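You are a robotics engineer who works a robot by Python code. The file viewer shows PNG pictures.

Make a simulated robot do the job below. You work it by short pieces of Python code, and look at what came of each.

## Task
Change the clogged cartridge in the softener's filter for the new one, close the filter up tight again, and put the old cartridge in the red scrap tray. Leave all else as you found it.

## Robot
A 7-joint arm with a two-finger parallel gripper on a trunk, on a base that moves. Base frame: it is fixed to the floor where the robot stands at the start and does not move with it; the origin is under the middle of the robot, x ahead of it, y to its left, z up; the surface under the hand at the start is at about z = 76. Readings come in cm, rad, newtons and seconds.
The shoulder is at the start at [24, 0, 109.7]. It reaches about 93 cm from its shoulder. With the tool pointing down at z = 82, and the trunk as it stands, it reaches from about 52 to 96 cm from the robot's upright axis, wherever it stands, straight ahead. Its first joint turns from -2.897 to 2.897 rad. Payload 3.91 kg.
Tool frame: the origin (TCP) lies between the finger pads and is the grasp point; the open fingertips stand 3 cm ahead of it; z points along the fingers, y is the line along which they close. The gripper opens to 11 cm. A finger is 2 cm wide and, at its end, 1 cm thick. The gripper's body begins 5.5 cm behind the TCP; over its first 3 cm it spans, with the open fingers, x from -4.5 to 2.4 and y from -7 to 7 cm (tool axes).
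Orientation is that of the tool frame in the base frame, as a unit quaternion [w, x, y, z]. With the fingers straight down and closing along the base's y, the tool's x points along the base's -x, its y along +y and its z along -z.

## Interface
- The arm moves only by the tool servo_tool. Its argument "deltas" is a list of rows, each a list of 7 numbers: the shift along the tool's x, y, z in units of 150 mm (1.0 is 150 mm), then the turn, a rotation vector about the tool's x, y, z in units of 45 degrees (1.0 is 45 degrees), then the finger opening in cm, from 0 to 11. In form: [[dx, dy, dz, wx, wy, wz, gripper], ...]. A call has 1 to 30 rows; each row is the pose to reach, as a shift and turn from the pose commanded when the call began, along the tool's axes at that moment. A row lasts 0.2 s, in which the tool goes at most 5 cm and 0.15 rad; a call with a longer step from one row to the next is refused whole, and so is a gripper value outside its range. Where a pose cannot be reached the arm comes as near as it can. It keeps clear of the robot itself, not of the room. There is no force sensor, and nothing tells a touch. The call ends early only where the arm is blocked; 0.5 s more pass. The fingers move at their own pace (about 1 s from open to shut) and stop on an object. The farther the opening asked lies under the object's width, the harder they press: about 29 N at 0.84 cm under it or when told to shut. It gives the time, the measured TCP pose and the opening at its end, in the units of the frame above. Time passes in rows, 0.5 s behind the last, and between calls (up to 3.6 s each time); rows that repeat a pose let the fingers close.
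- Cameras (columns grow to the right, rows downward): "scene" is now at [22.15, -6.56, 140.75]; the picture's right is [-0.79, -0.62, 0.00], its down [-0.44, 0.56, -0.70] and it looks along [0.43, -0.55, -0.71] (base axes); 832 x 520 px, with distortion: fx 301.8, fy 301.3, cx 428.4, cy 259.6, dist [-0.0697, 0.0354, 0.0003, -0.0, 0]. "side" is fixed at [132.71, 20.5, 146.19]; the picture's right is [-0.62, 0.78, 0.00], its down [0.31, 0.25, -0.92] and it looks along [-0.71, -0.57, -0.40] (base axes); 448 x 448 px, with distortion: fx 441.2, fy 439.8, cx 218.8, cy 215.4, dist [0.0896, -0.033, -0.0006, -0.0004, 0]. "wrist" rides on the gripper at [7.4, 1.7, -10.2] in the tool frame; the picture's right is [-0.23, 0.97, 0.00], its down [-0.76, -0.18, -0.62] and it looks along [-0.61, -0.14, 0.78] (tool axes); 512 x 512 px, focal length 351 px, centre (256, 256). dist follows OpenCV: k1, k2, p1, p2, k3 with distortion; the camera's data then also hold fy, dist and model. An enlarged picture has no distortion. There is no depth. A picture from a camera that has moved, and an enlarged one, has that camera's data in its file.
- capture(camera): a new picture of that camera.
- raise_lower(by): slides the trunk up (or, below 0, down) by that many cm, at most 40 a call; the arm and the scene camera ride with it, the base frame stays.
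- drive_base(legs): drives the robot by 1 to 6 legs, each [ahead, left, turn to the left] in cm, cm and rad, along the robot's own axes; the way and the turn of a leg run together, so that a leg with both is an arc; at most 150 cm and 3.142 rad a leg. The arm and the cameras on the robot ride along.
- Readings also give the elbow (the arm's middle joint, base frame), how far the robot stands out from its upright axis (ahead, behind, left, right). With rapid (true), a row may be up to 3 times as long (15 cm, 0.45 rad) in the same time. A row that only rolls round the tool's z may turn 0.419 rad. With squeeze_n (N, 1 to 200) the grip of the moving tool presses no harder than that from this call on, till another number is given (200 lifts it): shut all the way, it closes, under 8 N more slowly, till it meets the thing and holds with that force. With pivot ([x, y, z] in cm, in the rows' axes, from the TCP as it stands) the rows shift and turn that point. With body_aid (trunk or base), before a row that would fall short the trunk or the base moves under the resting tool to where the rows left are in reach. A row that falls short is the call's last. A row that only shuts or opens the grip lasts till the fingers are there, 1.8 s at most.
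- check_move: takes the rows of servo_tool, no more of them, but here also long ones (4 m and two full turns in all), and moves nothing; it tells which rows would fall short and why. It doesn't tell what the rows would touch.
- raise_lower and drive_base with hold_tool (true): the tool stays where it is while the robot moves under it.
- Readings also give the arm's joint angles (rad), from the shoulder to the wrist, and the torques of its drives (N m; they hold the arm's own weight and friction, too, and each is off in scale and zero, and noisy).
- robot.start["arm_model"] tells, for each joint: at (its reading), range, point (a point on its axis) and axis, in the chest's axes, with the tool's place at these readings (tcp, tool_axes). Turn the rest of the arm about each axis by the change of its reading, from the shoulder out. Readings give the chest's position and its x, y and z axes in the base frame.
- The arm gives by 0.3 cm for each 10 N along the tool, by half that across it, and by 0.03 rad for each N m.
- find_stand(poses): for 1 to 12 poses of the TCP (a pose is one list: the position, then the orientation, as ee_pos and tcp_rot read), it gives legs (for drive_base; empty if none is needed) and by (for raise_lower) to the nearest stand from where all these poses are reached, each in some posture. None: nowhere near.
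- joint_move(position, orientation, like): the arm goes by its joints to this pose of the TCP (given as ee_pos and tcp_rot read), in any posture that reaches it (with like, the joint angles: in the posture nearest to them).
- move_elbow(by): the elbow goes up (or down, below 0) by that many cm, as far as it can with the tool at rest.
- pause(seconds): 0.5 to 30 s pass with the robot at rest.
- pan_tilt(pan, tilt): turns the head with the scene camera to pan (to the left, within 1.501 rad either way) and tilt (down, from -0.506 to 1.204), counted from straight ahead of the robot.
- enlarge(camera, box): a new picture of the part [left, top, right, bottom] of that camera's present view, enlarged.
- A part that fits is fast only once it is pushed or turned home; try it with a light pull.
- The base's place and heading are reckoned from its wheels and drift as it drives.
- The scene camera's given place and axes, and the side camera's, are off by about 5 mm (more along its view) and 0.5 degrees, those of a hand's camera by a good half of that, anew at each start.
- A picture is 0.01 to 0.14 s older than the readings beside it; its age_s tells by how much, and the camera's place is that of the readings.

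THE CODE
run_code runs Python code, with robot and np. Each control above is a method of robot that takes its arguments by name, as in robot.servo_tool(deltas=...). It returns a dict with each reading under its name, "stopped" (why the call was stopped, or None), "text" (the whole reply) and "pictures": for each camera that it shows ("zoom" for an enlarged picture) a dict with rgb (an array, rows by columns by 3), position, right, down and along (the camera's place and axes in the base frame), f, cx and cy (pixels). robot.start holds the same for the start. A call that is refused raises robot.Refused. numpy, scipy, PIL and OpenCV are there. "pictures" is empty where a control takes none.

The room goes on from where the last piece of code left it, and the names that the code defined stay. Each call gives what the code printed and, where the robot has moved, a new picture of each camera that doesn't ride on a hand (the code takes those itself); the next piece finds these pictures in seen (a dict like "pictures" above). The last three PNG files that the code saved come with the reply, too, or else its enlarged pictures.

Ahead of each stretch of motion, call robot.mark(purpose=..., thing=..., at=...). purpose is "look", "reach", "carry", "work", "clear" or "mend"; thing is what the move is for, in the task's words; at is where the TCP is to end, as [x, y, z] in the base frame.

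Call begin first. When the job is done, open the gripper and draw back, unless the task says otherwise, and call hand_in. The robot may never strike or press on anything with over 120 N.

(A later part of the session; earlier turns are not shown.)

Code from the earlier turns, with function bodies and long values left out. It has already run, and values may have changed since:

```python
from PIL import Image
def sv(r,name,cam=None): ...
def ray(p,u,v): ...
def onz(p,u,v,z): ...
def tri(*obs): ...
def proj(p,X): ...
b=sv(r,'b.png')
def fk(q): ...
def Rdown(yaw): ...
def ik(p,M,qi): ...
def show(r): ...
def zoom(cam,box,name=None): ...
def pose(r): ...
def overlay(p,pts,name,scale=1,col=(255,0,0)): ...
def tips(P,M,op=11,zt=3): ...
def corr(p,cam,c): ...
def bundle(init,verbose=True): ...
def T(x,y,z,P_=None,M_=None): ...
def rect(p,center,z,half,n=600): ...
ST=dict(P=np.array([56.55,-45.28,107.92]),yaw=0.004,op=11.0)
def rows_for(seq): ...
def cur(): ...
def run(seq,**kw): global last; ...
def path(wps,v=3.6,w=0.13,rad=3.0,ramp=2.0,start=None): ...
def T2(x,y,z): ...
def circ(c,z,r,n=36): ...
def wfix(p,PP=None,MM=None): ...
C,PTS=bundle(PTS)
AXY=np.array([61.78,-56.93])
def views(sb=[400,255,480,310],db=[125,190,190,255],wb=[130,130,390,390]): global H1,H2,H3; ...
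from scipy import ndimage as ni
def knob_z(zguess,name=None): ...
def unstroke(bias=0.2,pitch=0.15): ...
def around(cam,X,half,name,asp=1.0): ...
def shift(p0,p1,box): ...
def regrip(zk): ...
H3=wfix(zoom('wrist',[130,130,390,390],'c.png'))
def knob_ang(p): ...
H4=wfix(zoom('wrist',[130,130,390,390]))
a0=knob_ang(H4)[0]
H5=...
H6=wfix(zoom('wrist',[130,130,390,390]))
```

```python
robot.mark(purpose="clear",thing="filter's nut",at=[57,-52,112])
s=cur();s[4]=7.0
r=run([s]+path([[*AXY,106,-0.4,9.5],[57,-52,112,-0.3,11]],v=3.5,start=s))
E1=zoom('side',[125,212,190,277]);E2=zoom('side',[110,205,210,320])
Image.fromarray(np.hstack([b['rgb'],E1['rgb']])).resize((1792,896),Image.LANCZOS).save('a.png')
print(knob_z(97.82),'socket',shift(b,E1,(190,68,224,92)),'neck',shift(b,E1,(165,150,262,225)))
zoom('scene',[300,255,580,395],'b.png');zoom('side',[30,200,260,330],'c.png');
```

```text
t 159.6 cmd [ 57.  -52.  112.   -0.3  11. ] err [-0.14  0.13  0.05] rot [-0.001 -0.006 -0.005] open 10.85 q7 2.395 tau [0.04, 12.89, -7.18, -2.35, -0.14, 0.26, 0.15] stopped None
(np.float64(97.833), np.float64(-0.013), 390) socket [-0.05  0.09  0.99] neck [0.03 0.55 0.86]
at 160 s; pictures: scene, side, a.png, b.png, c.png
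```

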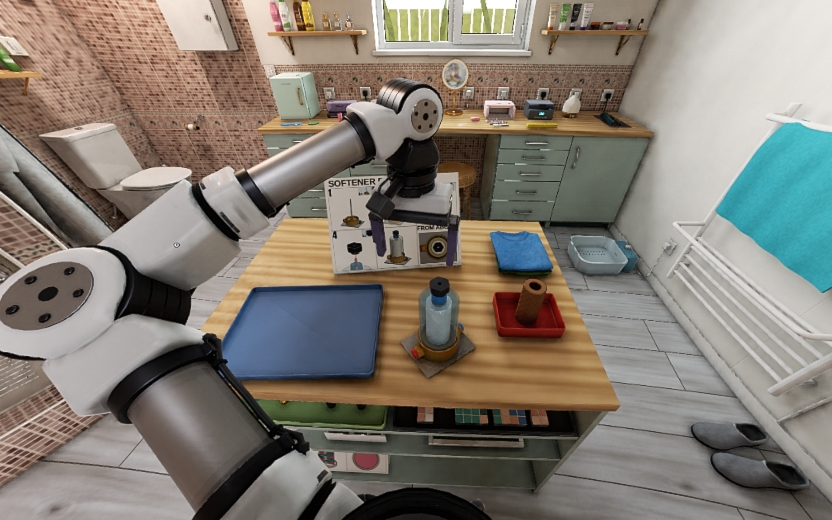

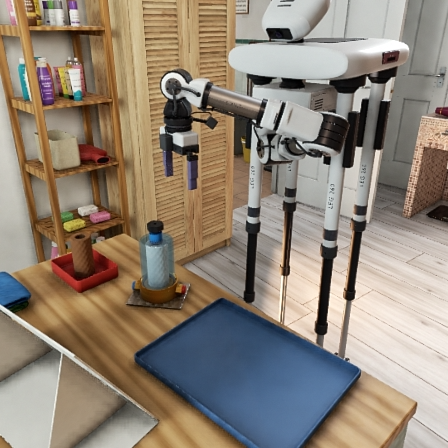

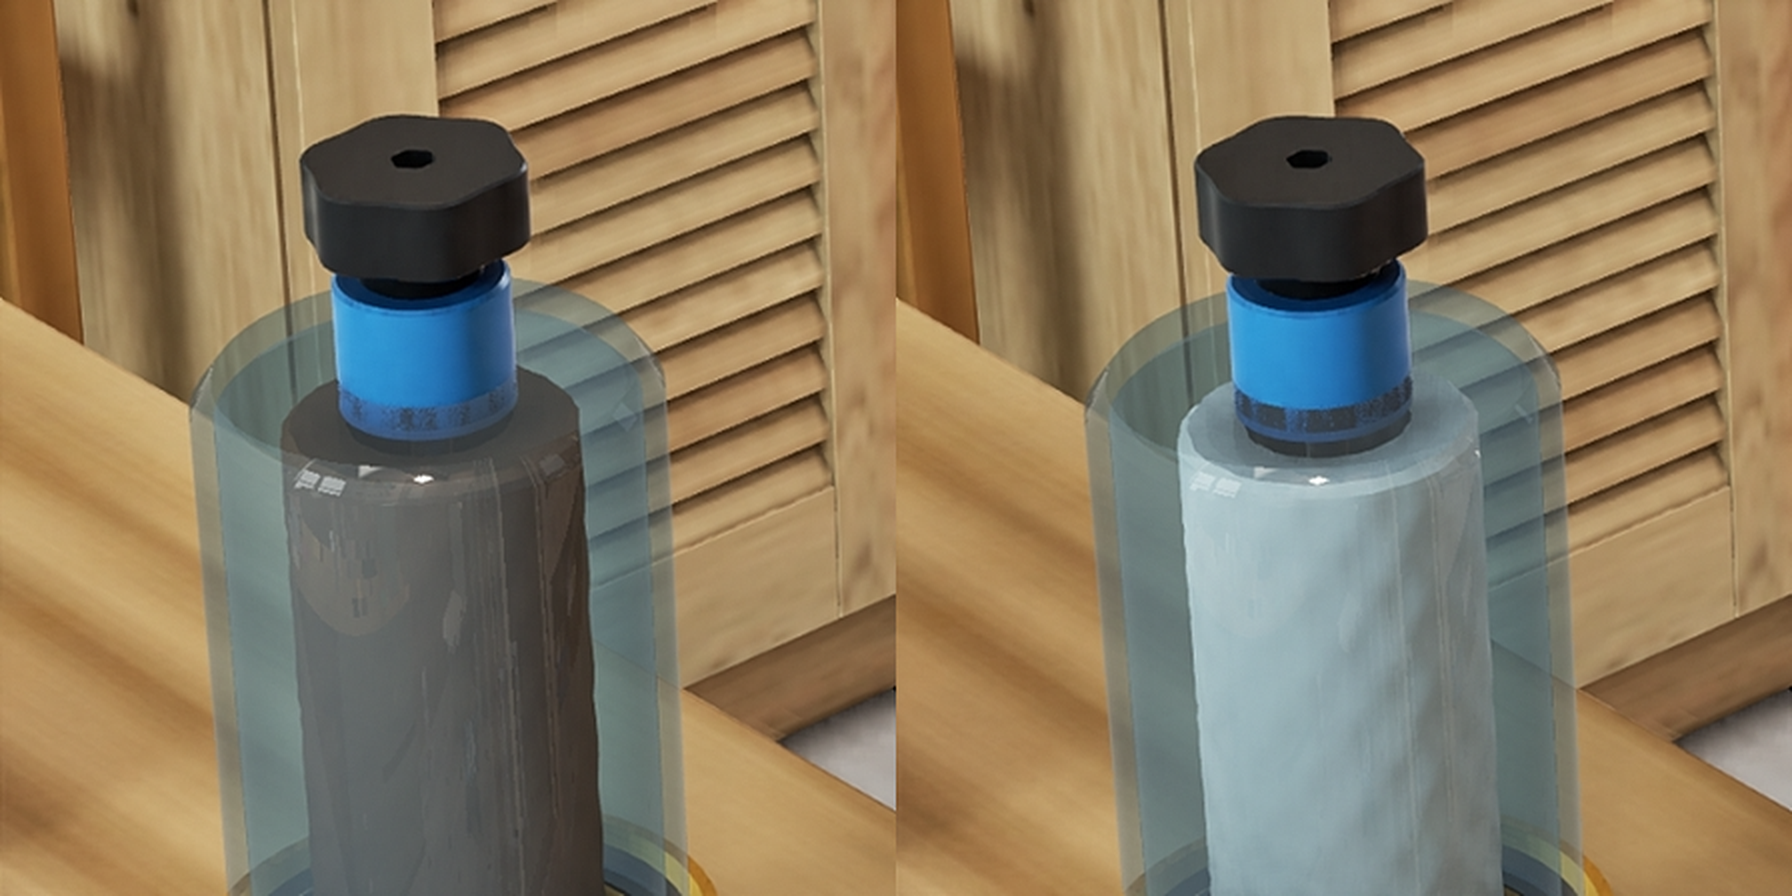

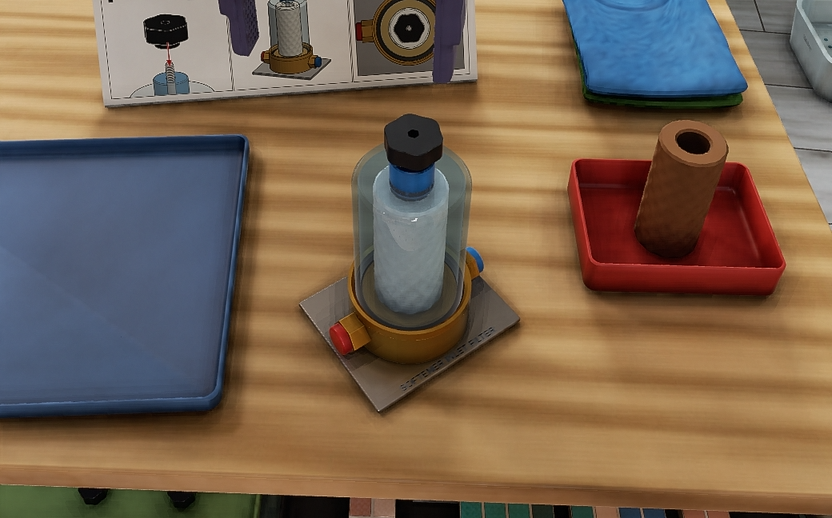

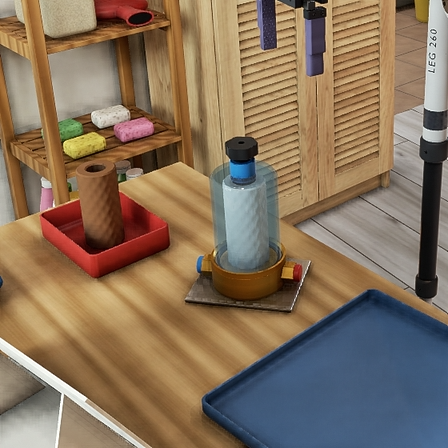

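Request:
hand_in()

```text
Handed in.
```

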